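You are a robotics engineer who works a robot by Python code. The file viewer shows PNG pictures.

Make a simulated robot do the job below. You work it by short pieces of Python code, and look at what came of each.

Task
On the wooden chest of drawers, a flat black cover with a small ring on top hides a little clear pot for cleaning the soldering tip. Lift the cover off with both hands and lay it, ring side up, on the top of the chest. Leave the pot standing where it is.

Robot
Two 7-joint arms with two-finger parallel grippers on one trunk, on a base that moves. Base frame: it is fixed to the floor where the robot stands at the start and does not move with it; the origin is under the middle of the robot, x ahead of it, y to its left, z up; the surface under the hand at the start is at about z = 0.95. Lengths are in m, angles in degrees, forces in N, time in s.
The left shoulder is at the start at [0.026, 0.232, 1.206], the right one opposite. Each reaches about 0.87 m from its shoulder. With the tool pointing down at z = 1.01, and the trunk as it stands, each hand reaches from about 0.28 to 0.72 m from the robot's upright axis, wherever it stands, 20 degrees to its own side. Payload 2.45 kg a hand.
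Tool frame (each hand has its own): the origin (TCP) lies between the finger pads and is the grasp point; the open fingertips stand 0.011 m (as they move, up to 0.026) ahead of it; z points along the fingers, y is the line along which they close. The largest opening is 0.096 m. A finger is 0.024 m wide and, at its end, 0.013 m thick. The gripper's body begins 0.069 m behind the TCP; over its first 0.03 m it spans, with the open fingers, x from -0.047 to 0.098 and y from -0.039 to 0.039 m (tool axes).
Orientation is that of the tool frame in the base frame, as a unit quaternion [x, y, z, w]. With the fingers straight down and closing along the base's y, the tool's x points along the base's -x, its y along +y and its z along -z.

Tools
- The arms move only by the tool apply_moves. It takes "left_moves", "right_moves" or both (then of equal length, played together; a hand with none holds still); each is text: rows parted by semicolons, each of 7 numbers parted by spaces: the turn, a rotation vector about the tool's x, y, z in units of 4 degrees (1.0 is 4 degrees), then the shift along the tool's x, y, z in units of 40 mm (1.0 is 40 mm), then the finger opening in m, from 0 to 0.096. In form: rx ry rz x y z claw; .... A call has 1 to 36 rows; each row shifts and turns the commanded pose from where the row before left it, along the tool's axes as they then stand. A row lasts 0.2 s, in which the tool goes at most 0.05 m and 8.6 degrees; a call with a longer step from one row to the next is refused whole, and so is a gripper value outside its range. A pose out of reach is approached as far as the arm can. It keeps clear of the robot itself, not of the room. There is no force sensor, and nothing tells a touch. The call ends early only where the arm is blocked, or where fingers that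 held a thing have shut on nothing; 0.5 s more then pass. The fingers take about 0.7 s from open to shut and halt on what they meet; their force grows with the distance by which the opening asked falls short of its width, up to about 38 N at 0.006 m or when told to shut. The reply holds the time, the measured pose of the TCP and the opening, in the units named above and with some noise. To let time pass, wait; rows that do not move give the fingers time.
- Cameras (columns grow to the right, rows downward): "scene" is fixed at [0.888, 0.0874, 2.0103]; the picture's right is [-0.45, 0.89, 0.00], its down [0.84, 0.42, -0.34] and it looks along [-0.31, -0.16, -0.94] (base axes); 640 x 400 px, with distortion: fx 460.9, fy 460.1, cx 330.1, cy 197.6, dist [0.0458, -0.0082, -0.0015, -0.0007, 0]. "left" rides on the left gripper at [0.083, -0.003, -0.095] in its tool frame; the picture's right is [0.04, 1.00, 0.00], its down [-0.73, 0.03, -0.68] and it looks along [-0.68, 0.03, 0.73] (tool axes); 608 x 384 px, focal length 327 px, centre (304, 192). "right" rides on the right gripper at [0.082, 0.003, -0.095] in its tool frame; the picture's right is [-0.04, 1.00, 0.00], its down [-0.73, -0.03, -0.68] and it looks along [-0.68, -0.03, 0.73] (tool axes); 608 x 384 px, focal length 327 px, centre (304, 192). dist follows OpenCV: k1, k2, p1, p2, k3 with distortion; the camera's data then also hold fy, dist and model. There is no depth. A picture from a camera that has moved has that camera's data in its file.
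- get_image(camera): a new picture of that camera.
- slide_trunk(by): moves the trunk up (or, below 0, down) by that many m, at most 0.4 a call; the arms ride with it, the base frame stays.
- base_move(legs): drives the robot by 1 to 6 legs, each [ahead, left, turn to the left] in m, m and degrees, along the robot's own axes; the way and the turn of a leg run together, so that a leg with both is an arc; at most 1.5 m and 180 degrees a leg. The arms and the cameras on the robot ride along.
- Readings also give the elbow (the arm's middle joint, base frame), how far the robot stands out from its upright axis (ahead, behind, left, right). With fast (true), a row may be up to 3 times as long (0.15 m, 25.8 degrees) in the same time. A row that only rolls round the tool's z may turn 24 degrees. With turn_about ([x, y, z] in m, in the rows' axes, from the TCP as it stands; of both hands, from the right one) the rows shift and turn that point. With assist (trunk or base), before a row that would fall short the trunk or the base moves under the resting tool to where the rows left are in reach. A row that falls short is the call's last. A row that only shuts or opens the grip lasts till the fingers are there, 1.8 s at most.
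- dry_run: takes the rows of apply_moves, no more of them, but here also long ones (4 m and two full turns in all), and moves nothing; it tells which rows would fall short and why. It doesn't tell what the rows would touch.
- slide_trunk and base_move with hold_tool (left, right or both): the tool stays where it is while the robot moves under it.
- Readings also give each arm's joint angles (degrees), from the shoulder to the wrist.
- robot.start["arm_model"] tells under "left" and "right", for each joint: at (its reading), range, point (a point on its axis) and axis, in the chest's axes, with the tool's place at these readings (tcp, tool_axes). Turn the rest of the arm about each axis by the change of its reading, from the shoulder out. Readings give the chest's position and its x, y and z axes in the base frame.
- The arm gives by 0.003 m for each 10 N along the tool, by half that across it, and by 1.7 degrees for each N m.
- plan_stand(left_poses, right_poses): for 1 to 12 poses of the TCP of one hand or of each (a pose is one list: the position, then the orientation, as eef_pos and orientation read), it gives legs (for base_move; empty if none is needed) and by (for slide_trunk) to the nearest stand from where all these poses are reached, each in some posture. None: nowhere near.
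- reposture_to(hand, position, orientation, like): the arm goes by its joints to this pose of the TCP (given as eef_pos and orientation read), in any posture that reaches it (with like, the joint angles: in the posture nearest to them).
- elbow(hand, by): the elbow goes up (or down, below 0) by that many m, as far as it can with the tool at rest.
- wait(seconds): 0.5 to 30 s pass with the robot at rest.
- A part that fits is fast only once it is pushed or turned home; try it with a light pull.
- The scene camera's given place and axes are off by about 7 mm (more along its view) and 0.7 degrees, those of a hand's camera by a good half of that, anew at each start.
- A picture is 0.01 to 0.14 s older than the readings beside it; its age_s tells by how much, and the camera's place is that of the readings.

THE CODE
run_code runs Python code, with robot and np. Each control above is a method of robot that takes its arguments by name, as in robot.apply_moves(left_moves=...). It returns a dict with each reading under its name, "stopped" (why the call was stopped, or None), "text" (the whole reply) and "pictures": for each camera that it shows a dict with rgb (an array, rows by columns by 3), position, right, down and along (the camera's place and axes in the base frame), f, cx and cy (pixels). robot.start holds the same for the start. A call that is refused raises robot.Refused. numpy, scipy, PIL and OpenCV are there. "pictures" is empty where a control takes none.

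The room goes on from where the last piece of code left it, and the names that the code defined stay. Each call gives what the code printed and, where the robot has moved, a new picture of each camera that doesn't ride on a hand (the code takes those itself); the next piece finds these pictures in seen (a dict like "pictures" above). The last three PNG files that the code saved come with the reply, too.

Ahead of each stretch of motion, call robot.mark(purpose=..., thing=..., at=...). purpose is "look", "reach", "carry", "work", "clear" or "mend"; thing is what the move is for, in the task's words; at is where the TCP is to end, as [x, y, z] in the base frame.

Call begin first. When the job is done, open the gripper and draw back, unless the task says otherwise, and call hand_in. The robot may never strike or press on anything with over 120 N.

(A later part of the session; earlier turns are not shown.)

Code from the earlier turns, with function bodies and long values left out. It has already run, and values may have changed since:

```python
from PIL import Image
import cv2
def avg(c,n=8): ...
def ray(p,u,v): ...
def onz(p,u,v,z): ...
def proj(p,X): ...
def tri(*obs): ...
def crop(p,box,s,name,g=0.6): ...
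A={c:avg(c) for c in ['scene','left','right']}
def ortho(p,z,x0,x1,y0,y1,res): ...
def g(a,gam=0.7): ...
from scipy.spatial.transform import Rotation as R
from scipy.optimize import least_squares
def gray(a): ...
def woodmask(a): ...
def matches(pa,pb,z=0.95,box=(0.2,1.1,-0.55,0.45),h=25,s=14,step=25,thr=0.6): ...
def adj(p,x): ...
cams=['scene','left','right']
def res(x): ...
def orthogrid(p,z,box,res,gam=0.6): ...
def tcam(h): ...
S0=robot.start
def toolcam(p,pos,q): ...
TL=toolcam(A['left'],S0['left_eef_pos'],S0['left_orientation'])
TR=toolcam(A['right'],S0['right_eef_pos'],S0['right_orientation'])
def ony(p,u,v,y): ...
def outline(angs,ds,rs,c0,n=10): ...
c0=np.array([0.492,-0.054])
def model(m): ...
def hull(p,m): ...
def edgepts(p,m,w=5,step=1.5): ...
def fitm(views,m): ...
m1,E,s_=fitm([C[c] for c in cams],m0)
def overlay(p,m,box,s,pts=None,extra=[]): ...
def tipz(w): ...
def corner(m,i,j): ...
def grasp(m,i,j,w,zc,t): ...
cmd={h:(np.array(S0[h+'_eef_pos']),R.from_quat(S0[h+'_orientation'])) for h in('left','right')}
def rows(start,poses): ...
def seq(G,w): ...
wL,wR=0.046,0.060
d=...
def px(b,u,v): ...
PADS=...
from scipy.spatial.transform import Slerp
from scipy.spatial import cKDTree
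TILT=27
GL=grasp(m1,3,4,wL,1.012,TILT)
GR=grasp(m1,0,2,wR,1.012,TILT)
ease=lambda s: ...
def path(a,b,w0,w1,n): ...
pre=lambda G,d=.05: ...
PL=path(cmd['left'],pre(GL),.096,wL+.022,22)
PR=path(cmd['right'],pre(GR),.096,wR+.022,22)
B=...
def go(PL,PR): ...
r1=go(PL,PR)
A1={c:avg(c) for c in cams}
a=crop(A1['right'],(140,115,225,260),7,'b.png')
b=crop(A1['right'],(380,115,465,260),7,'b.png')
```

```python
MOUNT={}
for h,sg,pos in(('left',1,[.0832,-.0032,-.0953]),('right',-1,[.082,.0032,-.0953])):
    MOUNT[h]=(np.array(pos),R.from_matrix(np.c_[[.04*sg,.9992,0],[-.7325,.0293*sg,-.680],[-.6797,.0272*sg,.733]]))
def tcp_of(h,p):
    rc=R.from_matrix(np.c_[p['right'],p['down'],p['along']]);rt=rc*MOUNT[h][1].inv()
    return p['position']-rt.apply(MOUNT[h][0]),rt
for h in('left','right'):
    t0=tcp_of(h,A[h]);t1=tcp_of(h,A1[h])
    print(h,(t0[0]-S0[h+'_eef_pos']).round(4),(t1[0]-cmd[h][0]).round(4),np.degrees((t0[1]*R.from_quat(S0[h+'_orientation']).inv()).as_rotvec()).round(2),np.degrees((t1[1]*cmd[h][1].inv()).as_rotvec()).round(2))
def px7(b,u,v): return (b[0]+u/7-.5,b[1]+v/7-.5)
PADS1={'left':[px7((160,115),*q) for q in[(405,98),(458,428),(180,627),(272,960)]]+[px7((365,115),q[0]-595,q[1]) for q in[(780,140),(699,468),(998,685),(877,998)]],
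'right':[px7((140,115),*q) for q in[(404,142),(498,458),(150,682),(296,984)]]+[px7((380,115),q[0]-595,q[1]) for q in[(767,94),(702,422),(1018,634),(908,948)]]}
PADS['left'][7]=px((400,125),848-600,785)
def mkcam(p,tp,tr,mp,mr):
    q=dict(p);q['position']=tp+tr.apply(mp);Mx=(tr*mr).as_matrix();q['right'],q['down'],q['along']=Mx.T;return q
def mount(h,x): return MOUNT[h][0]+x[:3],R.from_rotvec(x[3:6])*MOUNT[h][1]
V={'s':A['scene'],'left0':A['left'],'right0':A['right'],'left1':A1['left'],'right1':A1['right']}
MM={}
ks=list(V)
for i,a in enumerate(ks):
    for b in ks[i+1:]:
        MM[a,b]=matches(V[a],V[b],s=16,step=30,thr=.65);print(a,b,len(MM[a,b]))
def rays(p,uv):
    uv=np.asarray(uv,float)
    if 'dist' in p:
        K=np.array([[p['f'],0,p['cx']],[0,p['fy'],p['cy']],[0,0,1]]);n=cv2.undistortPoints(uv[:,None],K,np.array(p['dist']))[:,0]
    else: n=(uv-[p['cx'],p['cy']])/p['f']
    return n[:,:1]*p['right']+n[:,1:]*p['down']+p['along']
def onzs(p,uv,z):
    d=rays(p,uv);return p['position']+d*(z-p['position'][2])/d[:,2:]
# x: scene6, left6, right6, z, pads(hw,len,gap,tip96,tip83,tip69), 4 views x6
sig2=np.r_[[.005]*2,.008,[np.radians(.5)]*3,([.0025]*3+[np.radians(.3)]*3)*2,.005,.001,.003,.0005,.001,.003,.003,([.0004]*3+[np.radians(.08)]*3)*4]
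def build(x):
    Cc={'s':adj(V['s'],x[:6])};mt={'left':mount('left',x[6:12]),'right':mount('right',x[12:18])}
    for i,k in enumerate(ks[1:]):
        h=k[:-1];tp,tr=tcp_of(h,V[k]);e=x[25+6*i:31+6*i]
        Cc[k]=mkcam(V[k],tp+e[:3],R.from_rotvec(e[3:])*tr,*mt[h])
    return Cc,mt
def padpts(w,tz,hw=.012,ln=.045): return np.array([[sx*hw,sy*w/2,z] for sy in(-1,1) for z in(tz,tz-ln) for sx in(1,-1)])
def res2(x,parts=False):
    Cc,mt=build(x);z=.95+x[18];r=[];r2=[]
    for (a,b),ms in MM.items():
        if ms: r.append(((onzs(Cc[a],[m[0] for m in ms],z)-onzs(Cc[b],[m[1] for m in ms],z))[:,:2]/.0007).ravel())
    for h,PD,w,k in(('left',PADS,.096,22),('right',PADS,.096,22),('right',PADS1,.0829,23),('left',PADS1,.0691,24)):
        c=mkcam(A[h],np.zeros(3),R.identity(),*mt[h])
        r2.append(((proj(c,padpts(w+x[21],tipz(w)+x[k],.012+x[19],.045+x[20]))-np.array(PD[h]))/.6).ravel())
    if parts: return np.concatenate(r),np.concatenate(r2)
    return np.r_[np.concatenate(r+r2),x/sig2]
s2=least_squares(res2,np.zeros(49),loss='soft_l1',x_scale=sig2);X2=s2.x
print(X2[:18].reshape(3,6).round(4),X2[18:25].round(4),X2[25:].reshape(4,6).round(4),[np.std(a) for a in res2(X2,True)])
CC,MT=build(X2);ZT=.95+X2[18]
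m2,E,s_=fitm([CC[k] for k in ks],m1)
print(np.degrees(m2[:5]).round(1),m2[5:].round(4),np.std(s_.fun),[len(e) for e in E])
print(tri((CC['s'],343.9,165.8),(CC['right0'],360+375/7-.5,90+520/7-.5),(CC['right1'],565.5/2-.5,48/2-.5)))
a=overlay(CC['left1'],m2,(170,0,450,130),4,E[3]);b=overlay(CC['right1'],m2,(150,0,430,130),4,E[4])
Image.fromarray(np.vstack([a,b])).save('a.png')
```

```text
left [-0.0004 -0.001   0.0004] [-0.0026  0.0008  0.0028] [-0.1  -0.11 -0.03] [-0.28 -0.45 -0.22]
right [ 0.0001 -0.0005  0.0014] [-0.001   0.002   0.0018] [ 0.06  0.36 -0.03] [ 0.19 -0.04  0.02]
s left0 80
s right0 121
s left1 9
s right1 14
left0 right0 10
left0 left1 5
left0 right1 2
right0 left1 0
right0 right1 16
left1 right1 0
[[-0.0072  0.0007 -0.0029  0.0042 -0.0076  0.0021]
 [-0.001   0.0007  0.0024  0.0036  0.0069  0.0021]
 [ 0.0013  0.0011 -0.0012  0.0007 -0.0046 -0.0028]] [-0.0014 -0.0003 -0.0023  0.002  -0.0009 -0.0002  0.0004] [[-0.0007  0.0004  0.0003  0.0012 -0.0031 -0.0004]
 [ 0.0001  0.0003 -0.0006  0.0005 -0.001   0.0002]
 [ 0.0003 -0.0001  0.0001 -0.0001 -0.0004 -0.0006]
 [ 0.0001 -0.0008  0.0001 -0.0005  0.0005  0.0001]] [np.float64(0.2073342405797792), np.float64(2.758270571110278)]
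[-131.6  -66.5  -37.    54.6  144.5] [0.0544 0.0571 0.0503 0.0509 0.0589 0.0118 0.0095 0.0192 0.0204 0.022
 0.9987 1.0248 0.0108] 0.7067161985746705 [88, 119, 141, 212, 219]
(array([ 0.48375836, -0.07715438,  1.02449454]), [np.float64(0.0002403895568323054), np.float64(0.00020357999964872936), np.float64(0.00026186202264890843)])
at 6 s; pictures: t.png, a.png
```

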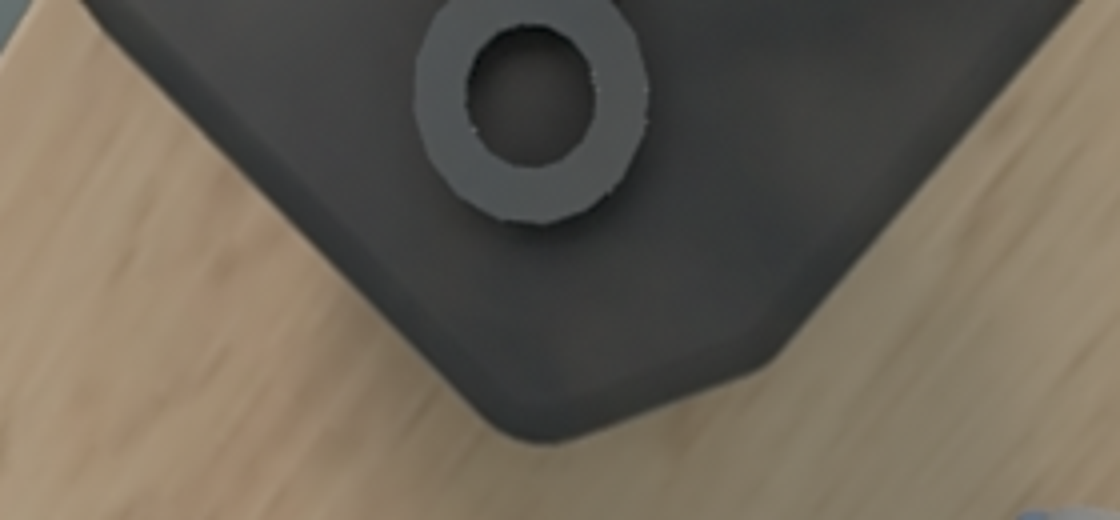

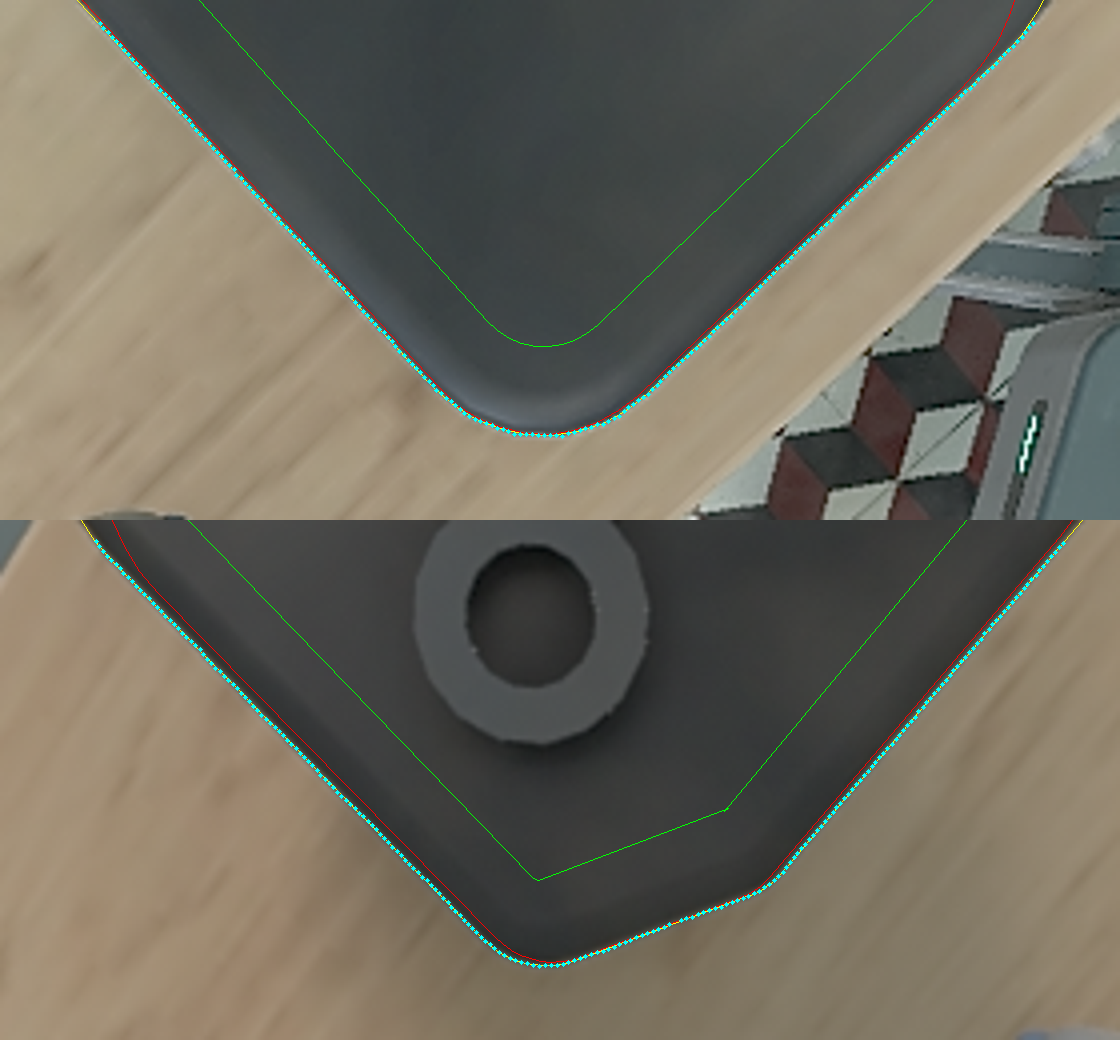

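```python
print((res2(X2,True)[1]*.6).reshape(4,16).round(1))
sig3=np.r_[sig2,.002,.002];sig3[21]=.001
def padpts3(w,x,k):
    tz=tipz(w)+x[k]
    return np.array([[sx*(.012+x[19]+b*x[50]),sy*((w+x[21])/2+b*x[49]),tz-b*(.045+x[20])] for sy in(-1,1) for b in(0,1) for sx in(1,-1)])
def res3(x,parts=False):
    Cc,mt=build(x);z=.95+x[18];r=[];r2=[]
    for (a,b),ms in MM.items():
        if ms: r.append(((onzs(Cc[a],[m[0] for m in ms],z)-onzs(Cc[b],[m[1] for m in ms],z))[:,:2]/.0007).ravel())
    for h,PD,w,k in(('left',PADS,.096,22),('right',PADS,.096,22),('right',PADS1,.0829,23),('left',PADS1,.0691,24)):
        c=mkcam(A[h],np.zeros(3),R.identity(),*mt[h])
        r2.append(((proj(c,padpts3(w,x,k))-np.array(PD[h]))/.6).ravel())
    if parts: return np.concatenate(r),np.concatenate(r2)
    return np.r_[np.concatenate(r+r2),x/sig3]
s3=least_squares(res3,np.r_[X2,0,0],loss='soft_l1',x_scale=sig3);X3=s3.x
print(X3[:18].reshape(3,6).round(4),X3[18:25].round(4),X3[49:].round(4),[np.std(a) for a in res3(X3,True)])
CC,MT=build(X3);ZT=.95+X3[18]
m3,E,s_=fitm([CC[k] for k in ks],m2)
print(np.degrees(m3[:5]).round(1),m3[5:].round(4),np.std(s_.fun))
print(tri((CC['s'],343.9,165.8),(CC['right0'],360+375/7-.5,90+520/7-.5),(CC['right1'],565.5/2-.5,48/2-.5)))
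for m in(m1,m2,m3): print(grasp(m,3,4,wL,m[15]+.012,27)[0].round(4),grasp(m,0,2,wR,m[15]+.012,27)[0].round(4))
```

```text
[[-2.4 -0.1 -2.8 -2.1  1.4  0.6  1.4  0.8  2.5 -0.2  2.5 -1.2 -1.7 -0.3
  -0.9  0.5]
 [-2.6 -0.2 -2.9 -1.4  1.2  0.1  1.   1.8  3.8  0.6  3.4 -1.2 -0.6 -0.5
  -0.4  1.8]
 [-2.5 -0.1 -2.1 -1.1 -0.1 -0.2  1.2  2.   2.9  0.1  2.8 -1.2 -0.5 -0.5
  -1.2  1.9]
 [-2.3  0.4 -2.2 -1.   0.9  0.3  1.5  0.6  1.9  0.5  2.  -1.8 -1.7 -1.1
  -2.8  0.4]]
[[-0.0065  0.0005 -0.0013  0.0044 -0.0072  0.0015]
 [-0.0002  0.0006  0.0024  0.003   0.0037  0.0019]
 [ 0.0022  0.0014 -0.0018  0.001  -0.0062 -0.0019]] [-0.0009  0.0002 -0.0028  0.0003 -0.001  -0.0002  0.0003] [ 0.0017 -0.0007] [np.float64(0.20719304711003358), np.float64(0.6931812477249959)]
[-131.6  -66.5  -37.    54.6  144.5] [0.0544 0.0568 0.0501 0.0508 0.0588 0.0119 0.0104 0.0191 0.0203 0.0214
 0.9988 1.0247 0.0098] 0.5605015857603948
(array([ 0.48355272, -0.07705536,  1.0249848 ]), [np.float64(0.0003595545992697516), np.float64(0.00023824622636092678), np.float64(0.0004154821710155736)])
[0.4763 0.0178 1.0265] [ 0.4968 -0.1192  1.0245]
[0.4739 0.0194 1.0261] [ 0.4956 -0.1183  1.024 ]
[0.474  0.0192 1.0261] [ 0.4954 -0.1181  1.024 ]
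at 6 s; pictures: none, as the robot has not moved
```

```python
ZB=m3[15]
GL=grasp(m3,3,4,wL,ZB+.0125,TILT);GR=grasp(m3,0,2,wR,ZB+.0125,TILT)
for h in('left','right'): cmd[h]=tcp_of(h,A1[h])
r2=go(path(cmd['left'],GL,wL+.022,wL+.022,6),path(cmd['right'],GR,wR+.022,wR+.022,6))
def handcam(h,p): return mkcam(p,*tcp_of(h,p),*MT[h])
def look():
    Aa={c:avg(c,4) for c in cams}
    return Aa,{'scene':adj(Aa['scene'],X3[:6]),'left':handcam('left',Aa['left']),'right':handcam('right',Aa['right'])}
A2,C2=look()
def report(Aa,r_,m):
    for h in('left','right'):
        tp,tr=tcp_of(h,Aa[h]);w=r_[h+'_gripper_width']
        pts=tp+tr.apply([[sx*.012,sy*w/2,tipz(w)] for sx in(1,-1) for sy in(-1,1)])
        nn=np.c_[np.cos(m[:5]),np.sin(m[:5])]
        print(h,'err',((tp-cmd[h][0])*1e3).round(1),np.degrees((tr*cmd[h][1].inv()).as_rotvec()).round(2),'gap mm',(((pts[:2,:2]-c0)@nn.T-m[5:10]).max(1)*1e3).round(1),'z over bottom',((pts[:,2]-m[15])*1e3).round(1))
report(A2,r2,m3)
a=overlay(C2['left'],m3,(120,0,490,230),3);b=overlay(C2['right'],m3,(120,0,490,230),3)
crop(A2['scene'],(240,60,480,280),4,'s.png')
Image.fromarray(np.vstack([a,b])).save('a.png')
```

```text
time_s: 7.1
left_eef_pos: [0.477, 0.0196, 1.0251]
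left_orientation: [0.743, -0.629, 0.176, 0.149]
left_gripper_width: 0.0691
left_joint angles: [96.2, 34.5, -93.8, 106.2, -82.5, 61.2, -10.2]
left_elbow: [0.3272, 0.4011, 1.2257]
right_eef_pos: [0.496, -0.1193, 1.0244]
right_orientation: [0.653, 0.72, 0.157, -0.174]
right_gripper_width: 0.0829
right_joint angles: [93.7, 44.8, -91.3, 99.4, -70.2, 69.7, -44.5]
right_elbow: [0.2903, -0.4545, 1.2117]
left joints allow a turn about the tool's z of: [160.0, -220.0]
right joints allow a turn about the tool's z of: [240.0, -130.0]
trunk travel left (down, up): [-0.373, 0.193]
robot x, y, heading: [0.0035, -0.0041, 0.1]
stands out: [0.56, 0.291, 0.465, 0.522]
chest position: [0.012, -0.0009, 1.2025]
chest axes: [[0.9994, 0.0, -0.0348], [0.0, 1.0, 0.0005], [0.0348, -0.0005, 0.9994]]
left err mm [ 3.   0.4 -1.5] deg [ 0.34  0.06 -0.07]
right err mm [ 0.6 -1.2 -0.1] deg [ 0.1   0.08 -0.06]
left err [ 1.1 -0.4  0.8] [ 0.15 -0.12 -0.09] gap mm [9.4 8. ] z over bottom [16.9 16.7  6.   5.9]
right err [-0.9 -1.1 -0.4] [0.21 0.14 0.01] gap mm [11.1  9.6] z over bottom [17.1 16.9  6.1  6. ]
at 7 s; pictures: scene, t.png, s.png, a.png
```

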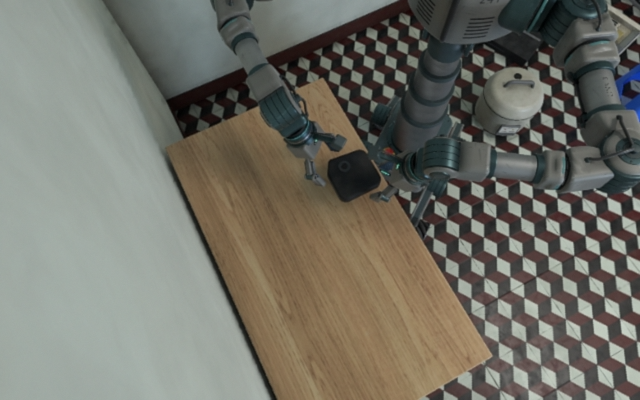

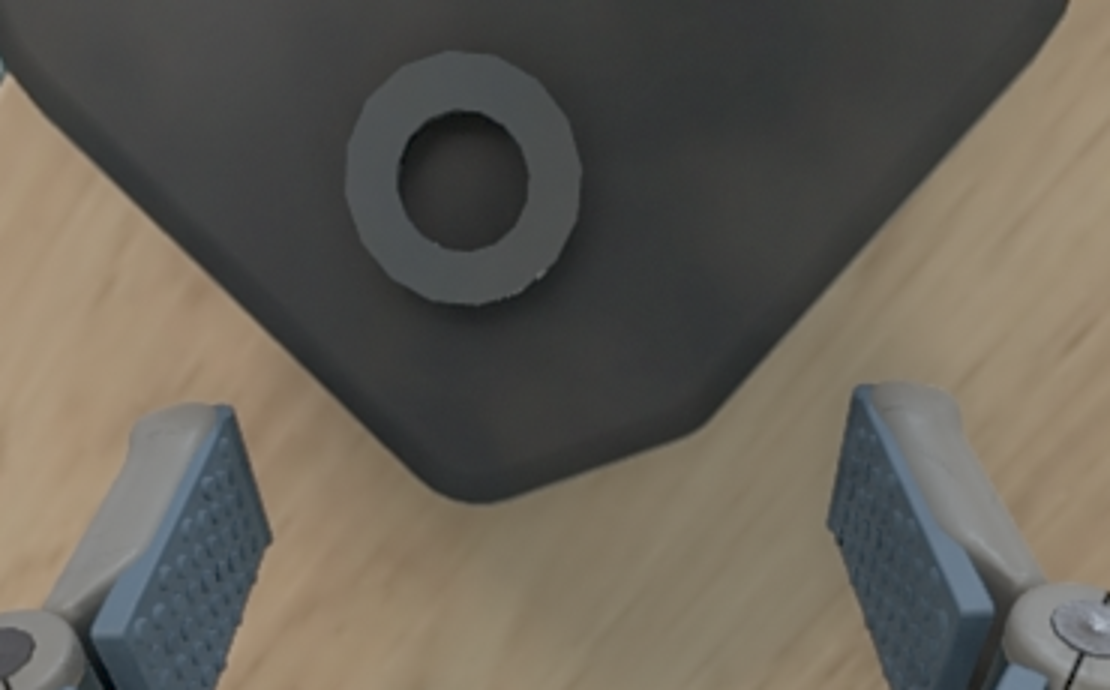

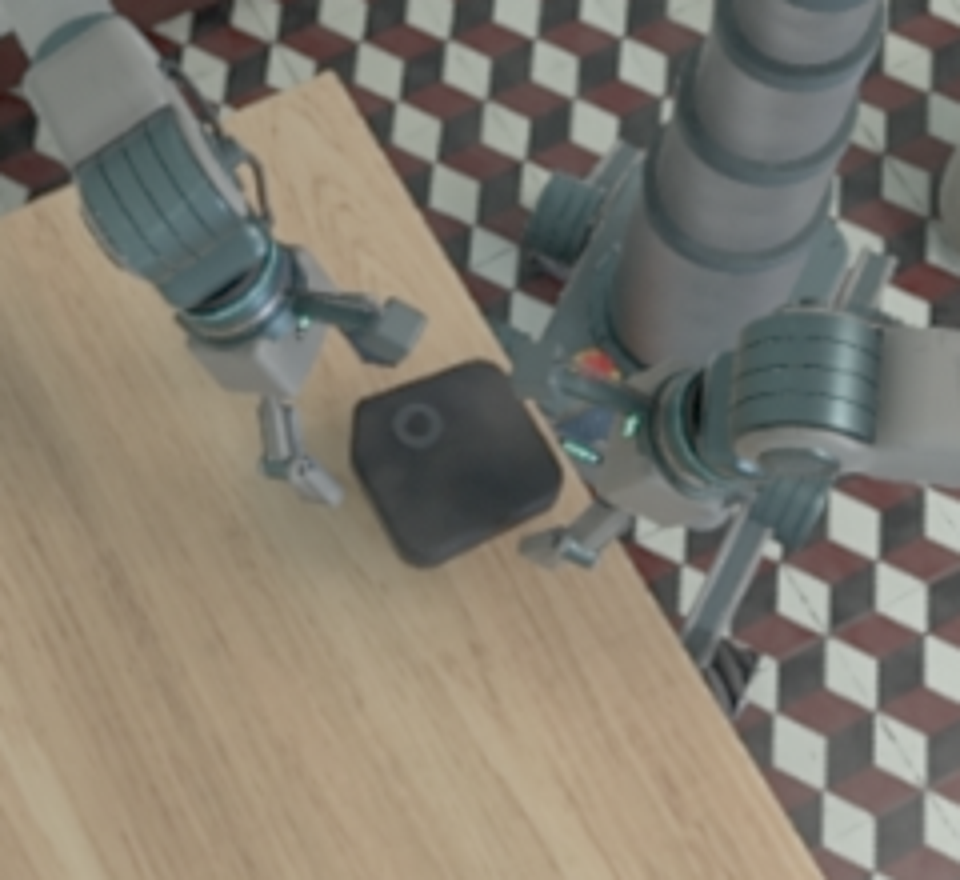

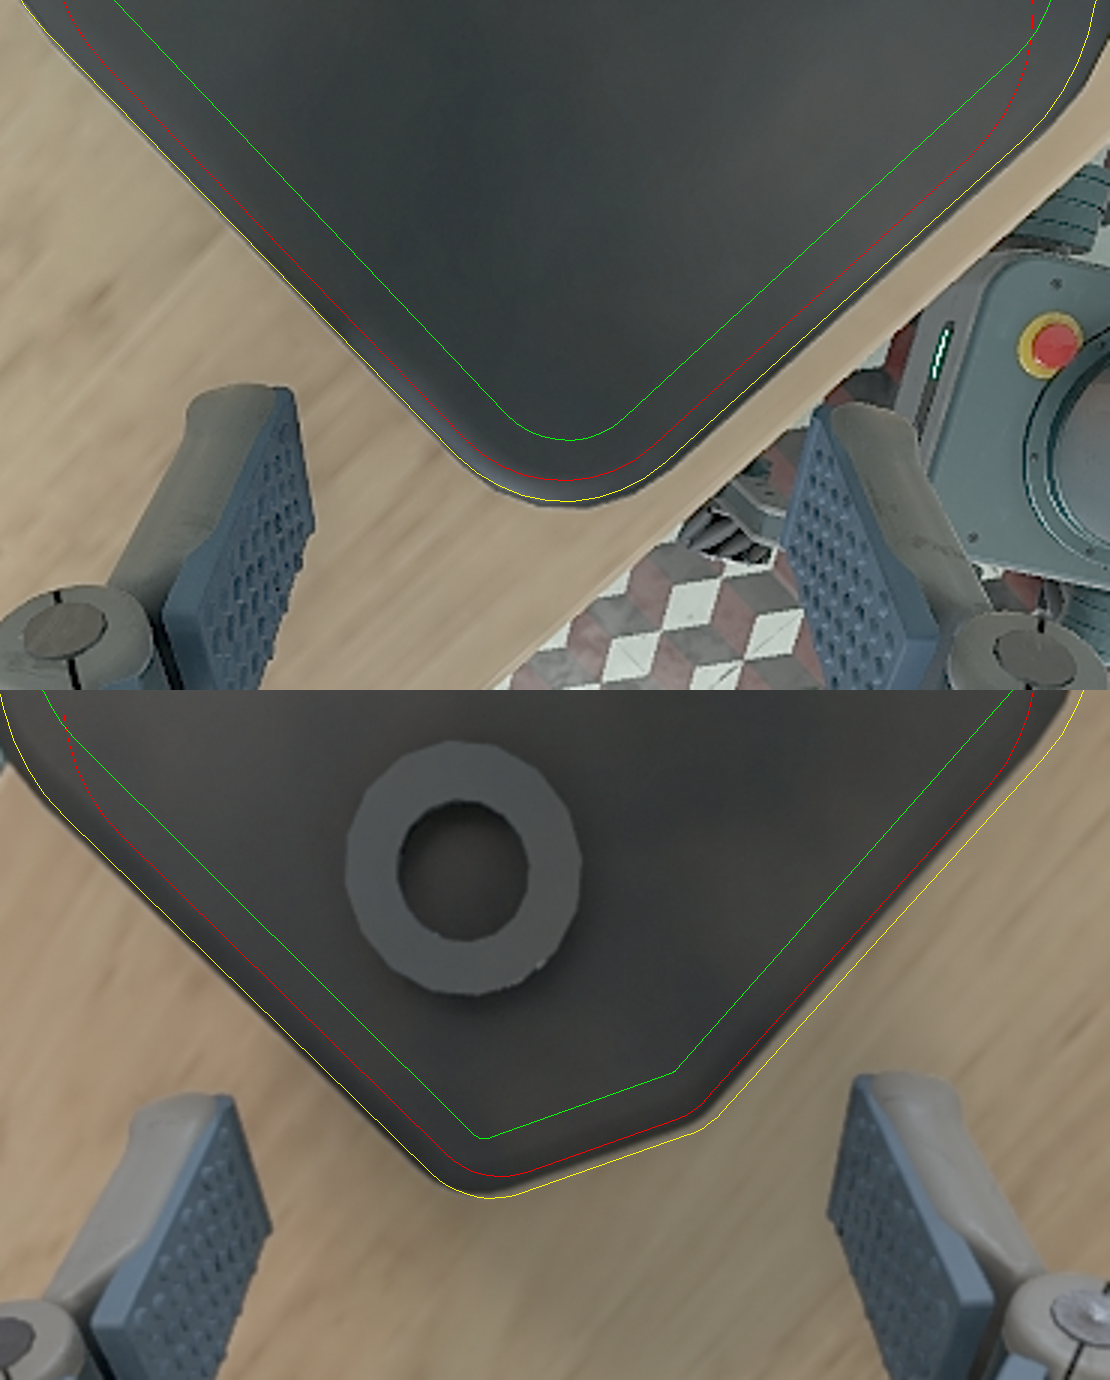

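```python
def fitshift(p,m,x0=np.zeros(3),sz=.001,w=6):
    x=np.array(x0,float)
    for it in range(2):
        q=dict(p);q['position']=p['position']-x;e=edgepts(q,m,w=w)
        def r(x):
            q=dict(p);q['position']=p['position']-x;_,eq=hull(q,m)
            return np.r_[(e@eq[:,:2].T+eq[:,2]).max(1)/1.0,(x[2]-x0[2])/sz]
        s=least_squares(r,x+1e-5,loss='soft_l1',x_scale=.001);x=s.x
    return x,np.std(s.fun),len(e)
nn=np.c_[np.cos(m3[:5]),np.sin(m3[:5])]
DS={}
for h,w0 in(('left',wL),('right',wR)):
    d,sd,n=fitshift(C2[h],m3);DS[h]=d;print(h,(d*1e3).round(1),sd,n)
    tp,tr=tcp_of(h,A2[h]);tp=tp-d
    for w in w0+np.array([.004,0,-.004,-.008]):
        pts=tp+tr.apply([[sx*.012,sy*w/2,tipz(w)] for sx in(1,-1) for sy in(-1,1)])
        print(round(w,3),'gap',(((pts[:2,:2]-c0)@nn.T-m3[5:10]).max(1)*1e3).round(1),'z',((pts[:,2]-ZB)*1e3).round(1))
```

```text
left [-0.7  0.4  2.5] 0.24980835710725566 334
0.05 gap [ 1.6 -0.8] z [11.1 11.   0.3  0.2]
0.046 gap [-0.  -2.4] z [10.6 10.5 -0.2 -0.3]
0.042 gap [-1.6 -3.9] z [10.2 10.1 -0.7 -0.8]
0.038 gap [-3.1 -5.5] z [ 9.8  9.7 -1.1 -1.2]
right [-1.6  0.3  0. ] 0.18438146224097848 317
0.064 gap [1.8 2.6] z [12.7 12.6  1.8  1.6]
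0.06 gap [0.  0.9] z [12.  11.9  1.   0.9]
0.056 gap [-1.7 -0.8] z [11.3 11.2  0.4  0.3]
0.052 gap [-3.3 -2.5] z [10.7 10.6 -0.2 -0.3]
at 7 s; pictures: none, as the robot has not moved
```

```python
pl=cmd['left'][0]+cmd['left'][1].apply([0,.0012,0])
steps=[.009,.001,-.004,-.009]
r3=go([(pl,cmd['left'][1],wL+s) for s in steps],[(*cmd['right'],wR+s) for s in steps])
gL,gR=wL+steps[-1],wR+steps[-1]
A3,C3=look();report(A3,r3,m3)
def both(Aa,name='a.png',box=(120,0,490,230),s=3):
    Image.fromarray(np.vstack([np.array(Image.fromarray(g(Aa[h]['rgb'],.6)).crop(box).resize(((box[2]-box[0])*s,(box[3]-box[1])*s),Image.BICUBIC)) for h in('left','right')])).save(name)
both(A3);crop(A3['scene'],(240,60,480,280),4,'s.png')
for h in('left','right'): print(h,fitshift(C3[h],m3,DS[h]))
```

```text
time_s: 10.3
left_eef_pos: [0.4749, 0.0249, 1.0276]
left_orientation: [0.748, -0.625, 0.172, 0.145]
left_gripper_width: 0.0367
left_joint angles: [96.5, 35.0, -93.9, 106.7, -82.5, 62.0, -9.6]
left_elbow: [0.3248, 0.4033, 1.2255]
right_eef_pos: [0.4966, -0.1252, 1.0253]
right_orientation: [0.654, 0.72, 0.155, -0.171]
right_gripper_width: 0.0504
right_joint angles: [93.8, 45.2, -91.2, 99.1, -70.3, 70.4, -44.8]
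right_elbow: [0.2928, -0.4556, 1.2127]
left joints allow a turn about the tool's z of: [160.0, -220.0]
right joints allow a turn about the tool's z of: [240.0, -130.0]
trunk travel left (down, up): [-0.371, 0.196]
robot x, y, heading: [0.0035, -0.0041, 0.1]
stands out: [0.56, 0.291, 0.468, 0.524]
chest position: [0.0108, -0.0003, 1.2024]
chest axes: [[0.9994, 0.0, -0.0342], [0.0, 1.0, 0.0004], [0.0342, -0.0004, 0.9994]]
stopped in row 4 (left hand): the held thing left the tool; the commanded pose is now the measured one
left err mm [2.1 5.9 1. ] deg [0.97 0.28 0.64]
right err mm [ 1.2 -7.1  0.8] deg [-0.31 -0.   -0.16]
left err [ 0.9  5.5 -0.1] [0.83 0.23 0.58] gap mm [ 0.5 -0.9] z over bottom [10.9 10.9  0.3  0.3]
right err [ 3.3 -6.7  1.8] [-0.24  0.07 -0.28] gap mm [-1.8  2.4] z over bottom [12.6 12.5  1.8  1.7]
left (array([ 0.00112912, -0.000242  ,  0.0011312 ]), np.float64(0.22663920573968482), 275)
right (array([ 0.00282536, -0.00017583,  0.00063255]), np.float64(0.13597117142071705), 277)
at 10 s; pictures: scene, a.png, s.png
```

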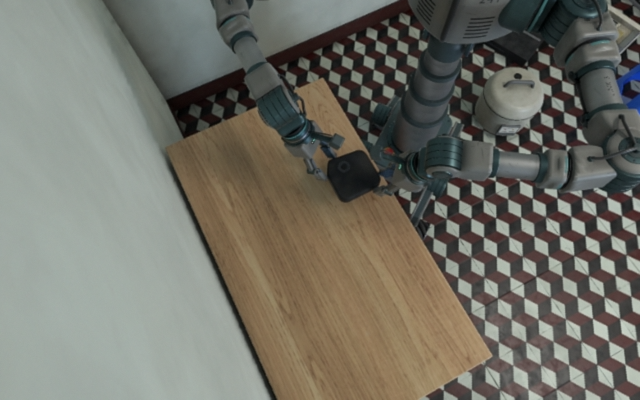

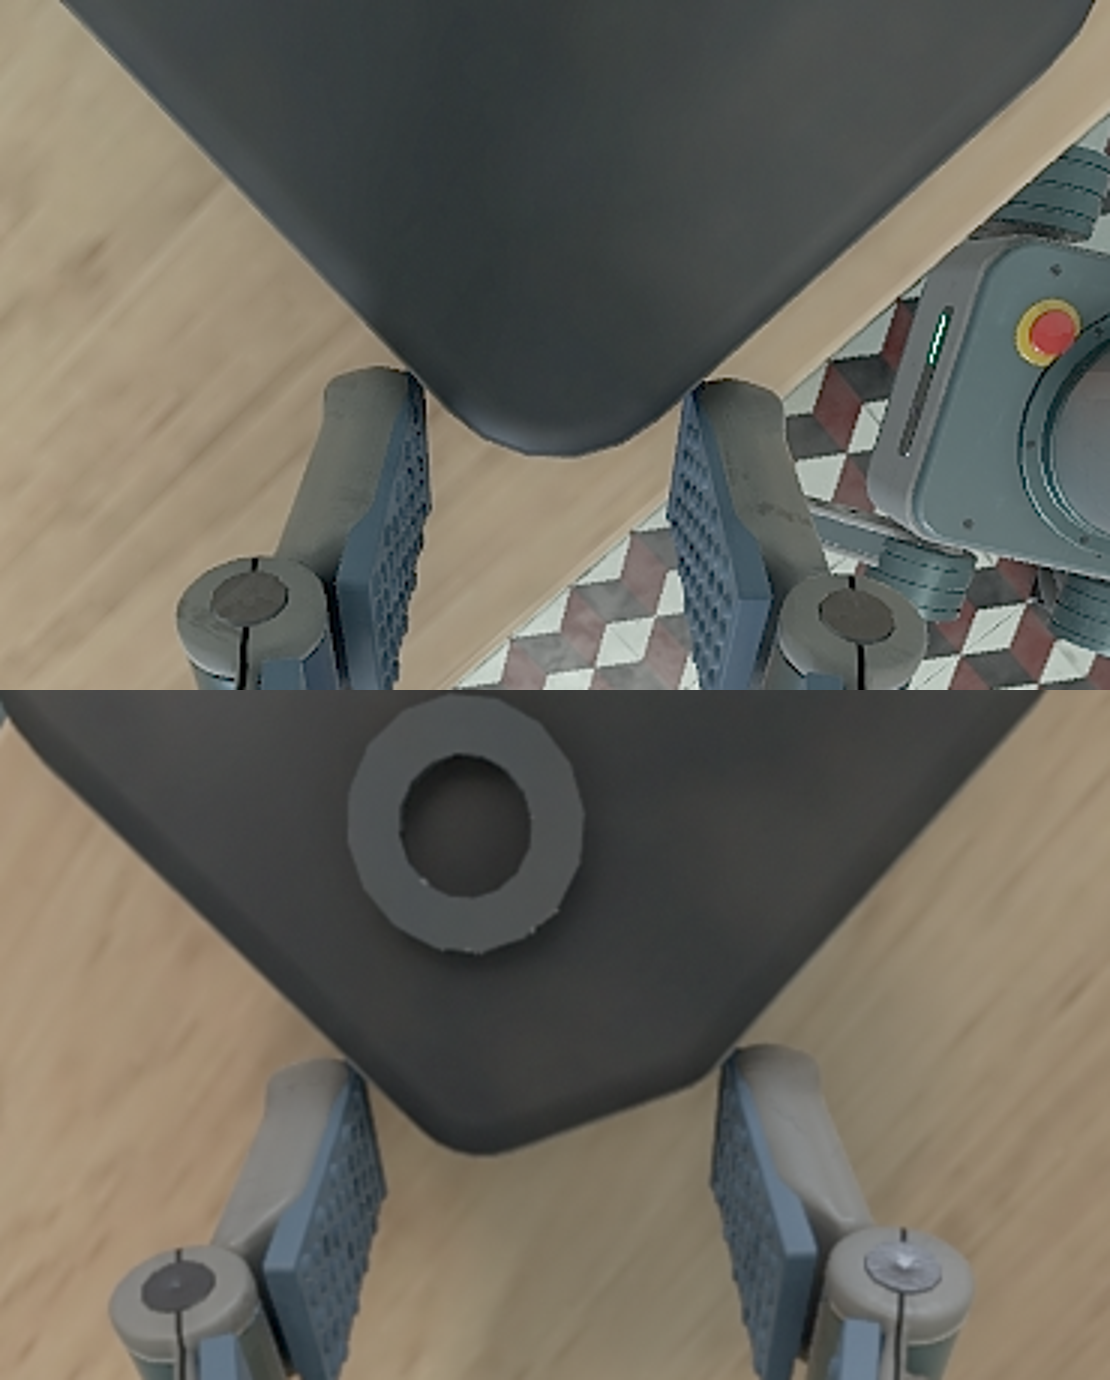

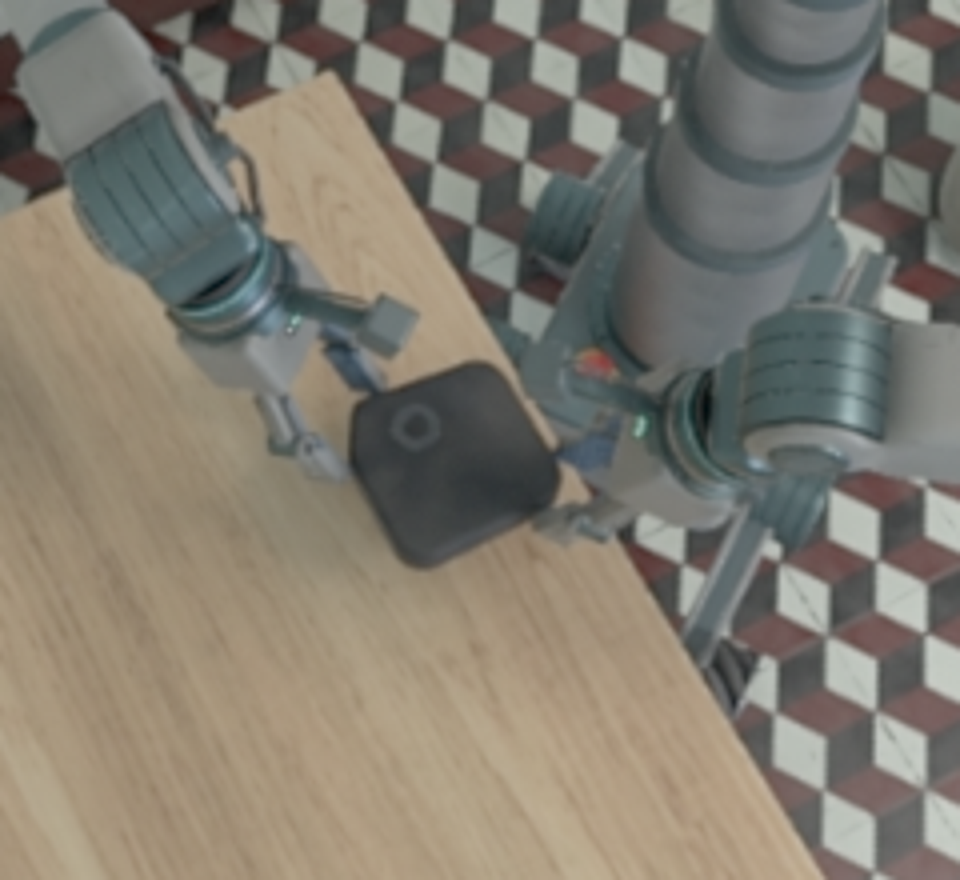

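```python
def meas(h,Aa,r_):
    tp,tr=tcp_of(h,Aa[h]);return (tp+np.array(r_[h+'_eef_pos']))/2,R.concatenate([tr,R.from_quat(r_[h+'_orientation'])]).mean()
for h in('left','right'): cmd[h]=meas(h,A3,r3)
u=cmd['left'][0]-cmd['right'][0];u[2]=0;u/=np.linalg.norm(u);print(u)
tl=(cmd['left'][0]-.0045*u,cmd['left'][1]);tr_=(cmd['right'][0]+.0045*u,cmd['right'][1])
robot.mark(purpose='reach',thing='flat black cover',at=[float(v) for v in tr_[0]])
r4=go(path(cmd['left'],tl,gL,gL,3),path(cmd['right'],tr_,gR,gR,3))
A4,C4=look();report(A4,r4,m3)
both(A4);crop(A4['scene'],(240,60,480,280),4,'s.png')
for h in('left','right'): print(h,fitshift(C4[h],m3,DS[h]))
```

```text
[-0.15434868  0.98801644  0.        ]
time_s: 11.2
left_eef_pos: [0.4762, 0.0236, 1.0276]
left_orientation: [0.748, -0.625, 0.17, 0.143]
left_gripper_width: 0.0367
left_joint angles: [96.6, 34.6, -93.9, 106.2, -82.5, 62.5, -9.4]
left_elbow: [0.325, 0.4028, 1.2253]
right_eef_pos: [0.4971, -0.1257, 1.0255]
right_orientation: [0.656, 0.72, 0.151, -0.168]
right_gripper_width: 0.0505
right_joint angles: [94.0, 45.0, -91.2, 99.0, -70.5, 70.7, -44.4]
right_elbow: [0.2895, -0.4541, 1.2136]
left joints allow a turn about the tool's z of: [160.0, -220.0]
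right joints allow a turn about the tool's z of: [240.0, -130.0]
trunk travel left (down, up): [-0.371, 0.196]
robot x, y, heading: [0.0035, -0.0041, 0.1]
stands out: [0.56, 0.291, 0.466, 0.523]
chest position: [0.0105, -0.0002, 1.2024]
chest axes: [[0.9994, 0.0, -0.034], [0.0, 1.0, 0.0003], [0.034, -0.0003, 0.9994]]
left err mm [1.2 3.4 0.6] deg [0.39 0.05 0.04]
right err mm [ 0.1 -5.2 -0.3] deg [-0.63  0.05 -0.08]
left err [-0.1  2.5 -1.1] [0.3  0.05 0.03] gap mm [-0.1 -2.8] z over bottom [10.1 10.2 -0.3 -0.2]
right err [ 1.1 -4.2 -0.2] [-0.42  0.02 -0.22] gap mm [-1.4  2. ] z over bottom [11.7 11.6  1.1  1. ]
left (array([ 0.0023433 , -0.00171555,  0.00023546]), np.float64(0.26107526214629406), 274)
right (array([ 0.00232492, -0.00044767, -0.00023983]), np.float64(0.12511399063133402), 275)
at 11 s; pictures: scene, a.png, s.png
```

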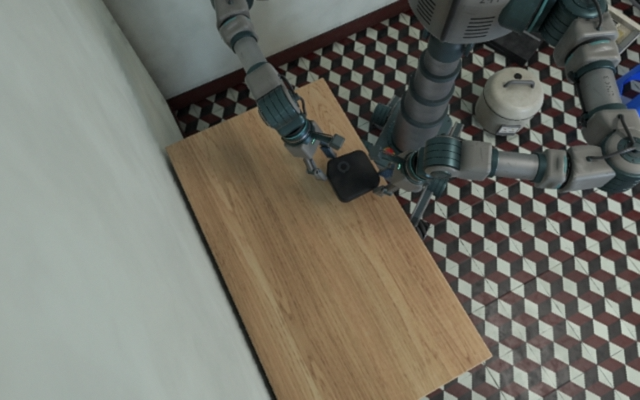

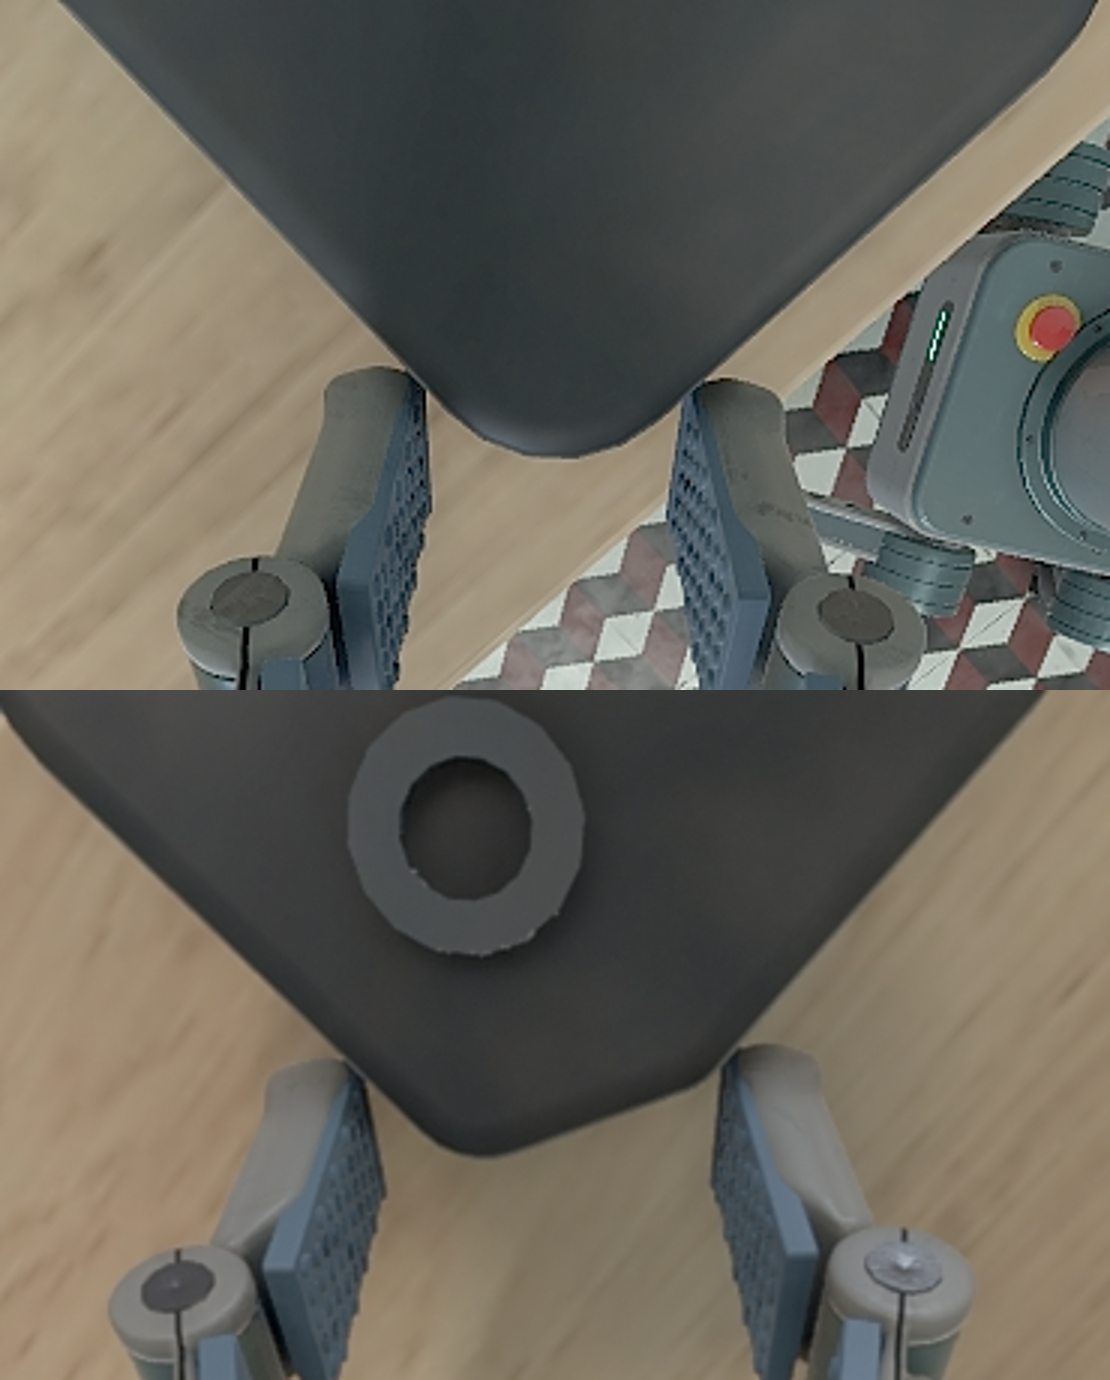

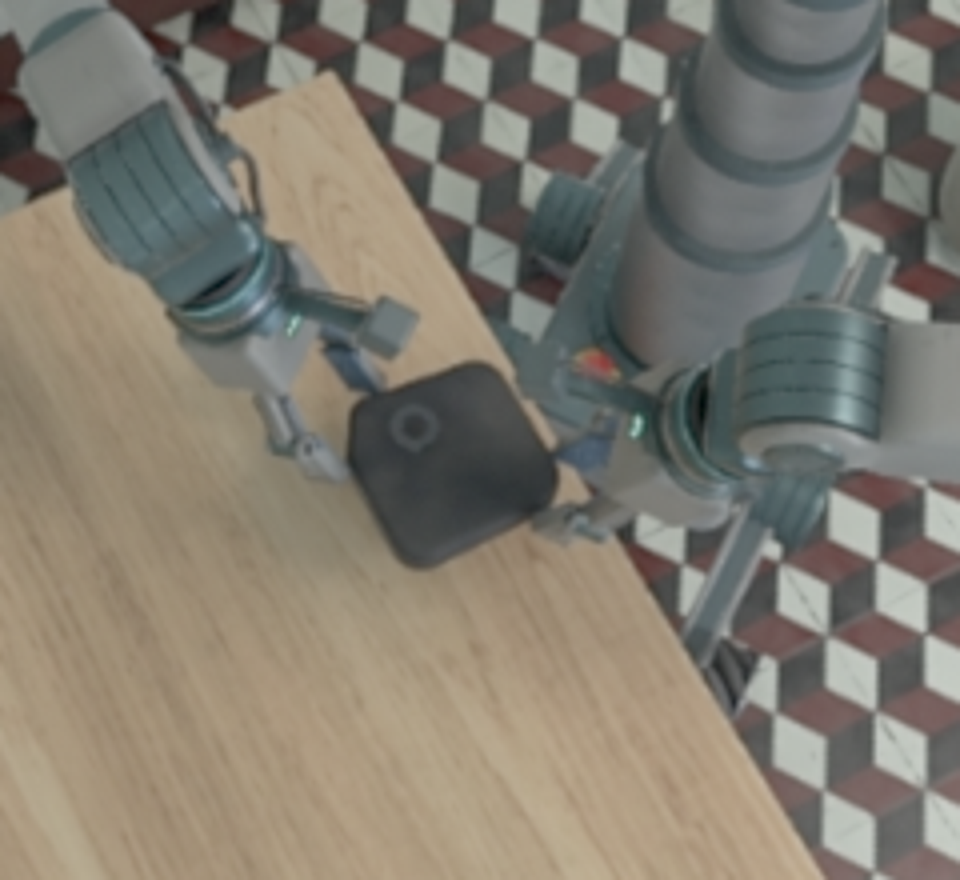

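```python
up=np.array([0,0,1.])
sh=np.array([0.137,0.045,0])
base={h:cmd[h] for h in cmd}
robot.mark(purpose='carry',thing='flat black cover',at=[float(v) for v in cmd['right'][0]+sh+(ZT-ZB)*up])
def moveboth(ds):
    return go([(base['left'][0]+d,base['left'][1],gL) for d in ds],[(base['right'][0]+d,base['right'][1],gR) for d in ds])
r5=moveboth([.04*e*up for e in ease(np.arange(1,7)/6)])
A5,C5=look();report(A5,r5,m3)
both(A5);crop(A5['scene'],(280,110,430,240),7,'s.png')
for h in('left','right'): print(h,fitshift(C5[h],m3,[.002,-.001,.04]))
```

```text
time_s: 12.8
left_eef_pos: [0.4741, 0.0245, 1.0663]
left_orientation: [0.749, -0.625, 0.168, 0.142]
left_gripper_width: 0.0367
left_joint angles: [99.7, 34.4, -91.3, 105.7, -78.9, 66.2, -9.2]
left_elbow: [0.3232, 0.4026, 1.2423]
right_eef_pos: [0.4974, -0.1259, 1.0641]
right_orientation: [0.657, 0.72, 0.15, -0.167]
right_gripper_width: 0.0505
right_joint angles: [97.1, 44.8, -89.1, 98.6, -68.2, 74.6, -43.0]
right_elbow: [0.2917, -0.4551, 1.2316]
left joints allow a turn about the tool's z of: [160.0, -220.0]
right joints allow a turn about the tool's z of: [240.0, -130.0]
trunk travel left (down, up): [-0.371, 0.196]
robot x, y, heading: [0.0035, -0.0041, 0.1]
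stands out: [0.56, 0.291, 0.463, 0.522]
chest position: [0.0113, -0.0006, 1.2024]
chest axes: [[0.9994, 0.0, -0.0347], [0.0, 1.0, 0.0006], [0.0347, -0.0006, 0.9994]]
left err mm [-0.9  4.3 -0.7] deg [0.63 0.17 0.1 ]
right err mm [ 0.4 -5.4 -1.7] deg [-0.81  0.06 -0.16]
left err [-0.4  3.  -0.6] [0.53 0.15 0.11] gap mm [ 0.2 -2.3] z over bottom [50.6 50.7 40.2 40.3]
right err [ 0.2 -5.3  0.7] [-0.59 -0.02 -0.19] gap mm [0. 2.] z over bottom [52.5 52.4 41.9 41.9]
left (array([ 0.00219765, -0.00101454,  0.04048092]), np.float64(0.24280732127403115), 275)
right (array([ 0.00131435, -0.00188832,  0.04009711]), np.float64(0.19341295547406973), 258)
at 13 s; pictures: scene, a.png, s.png
```

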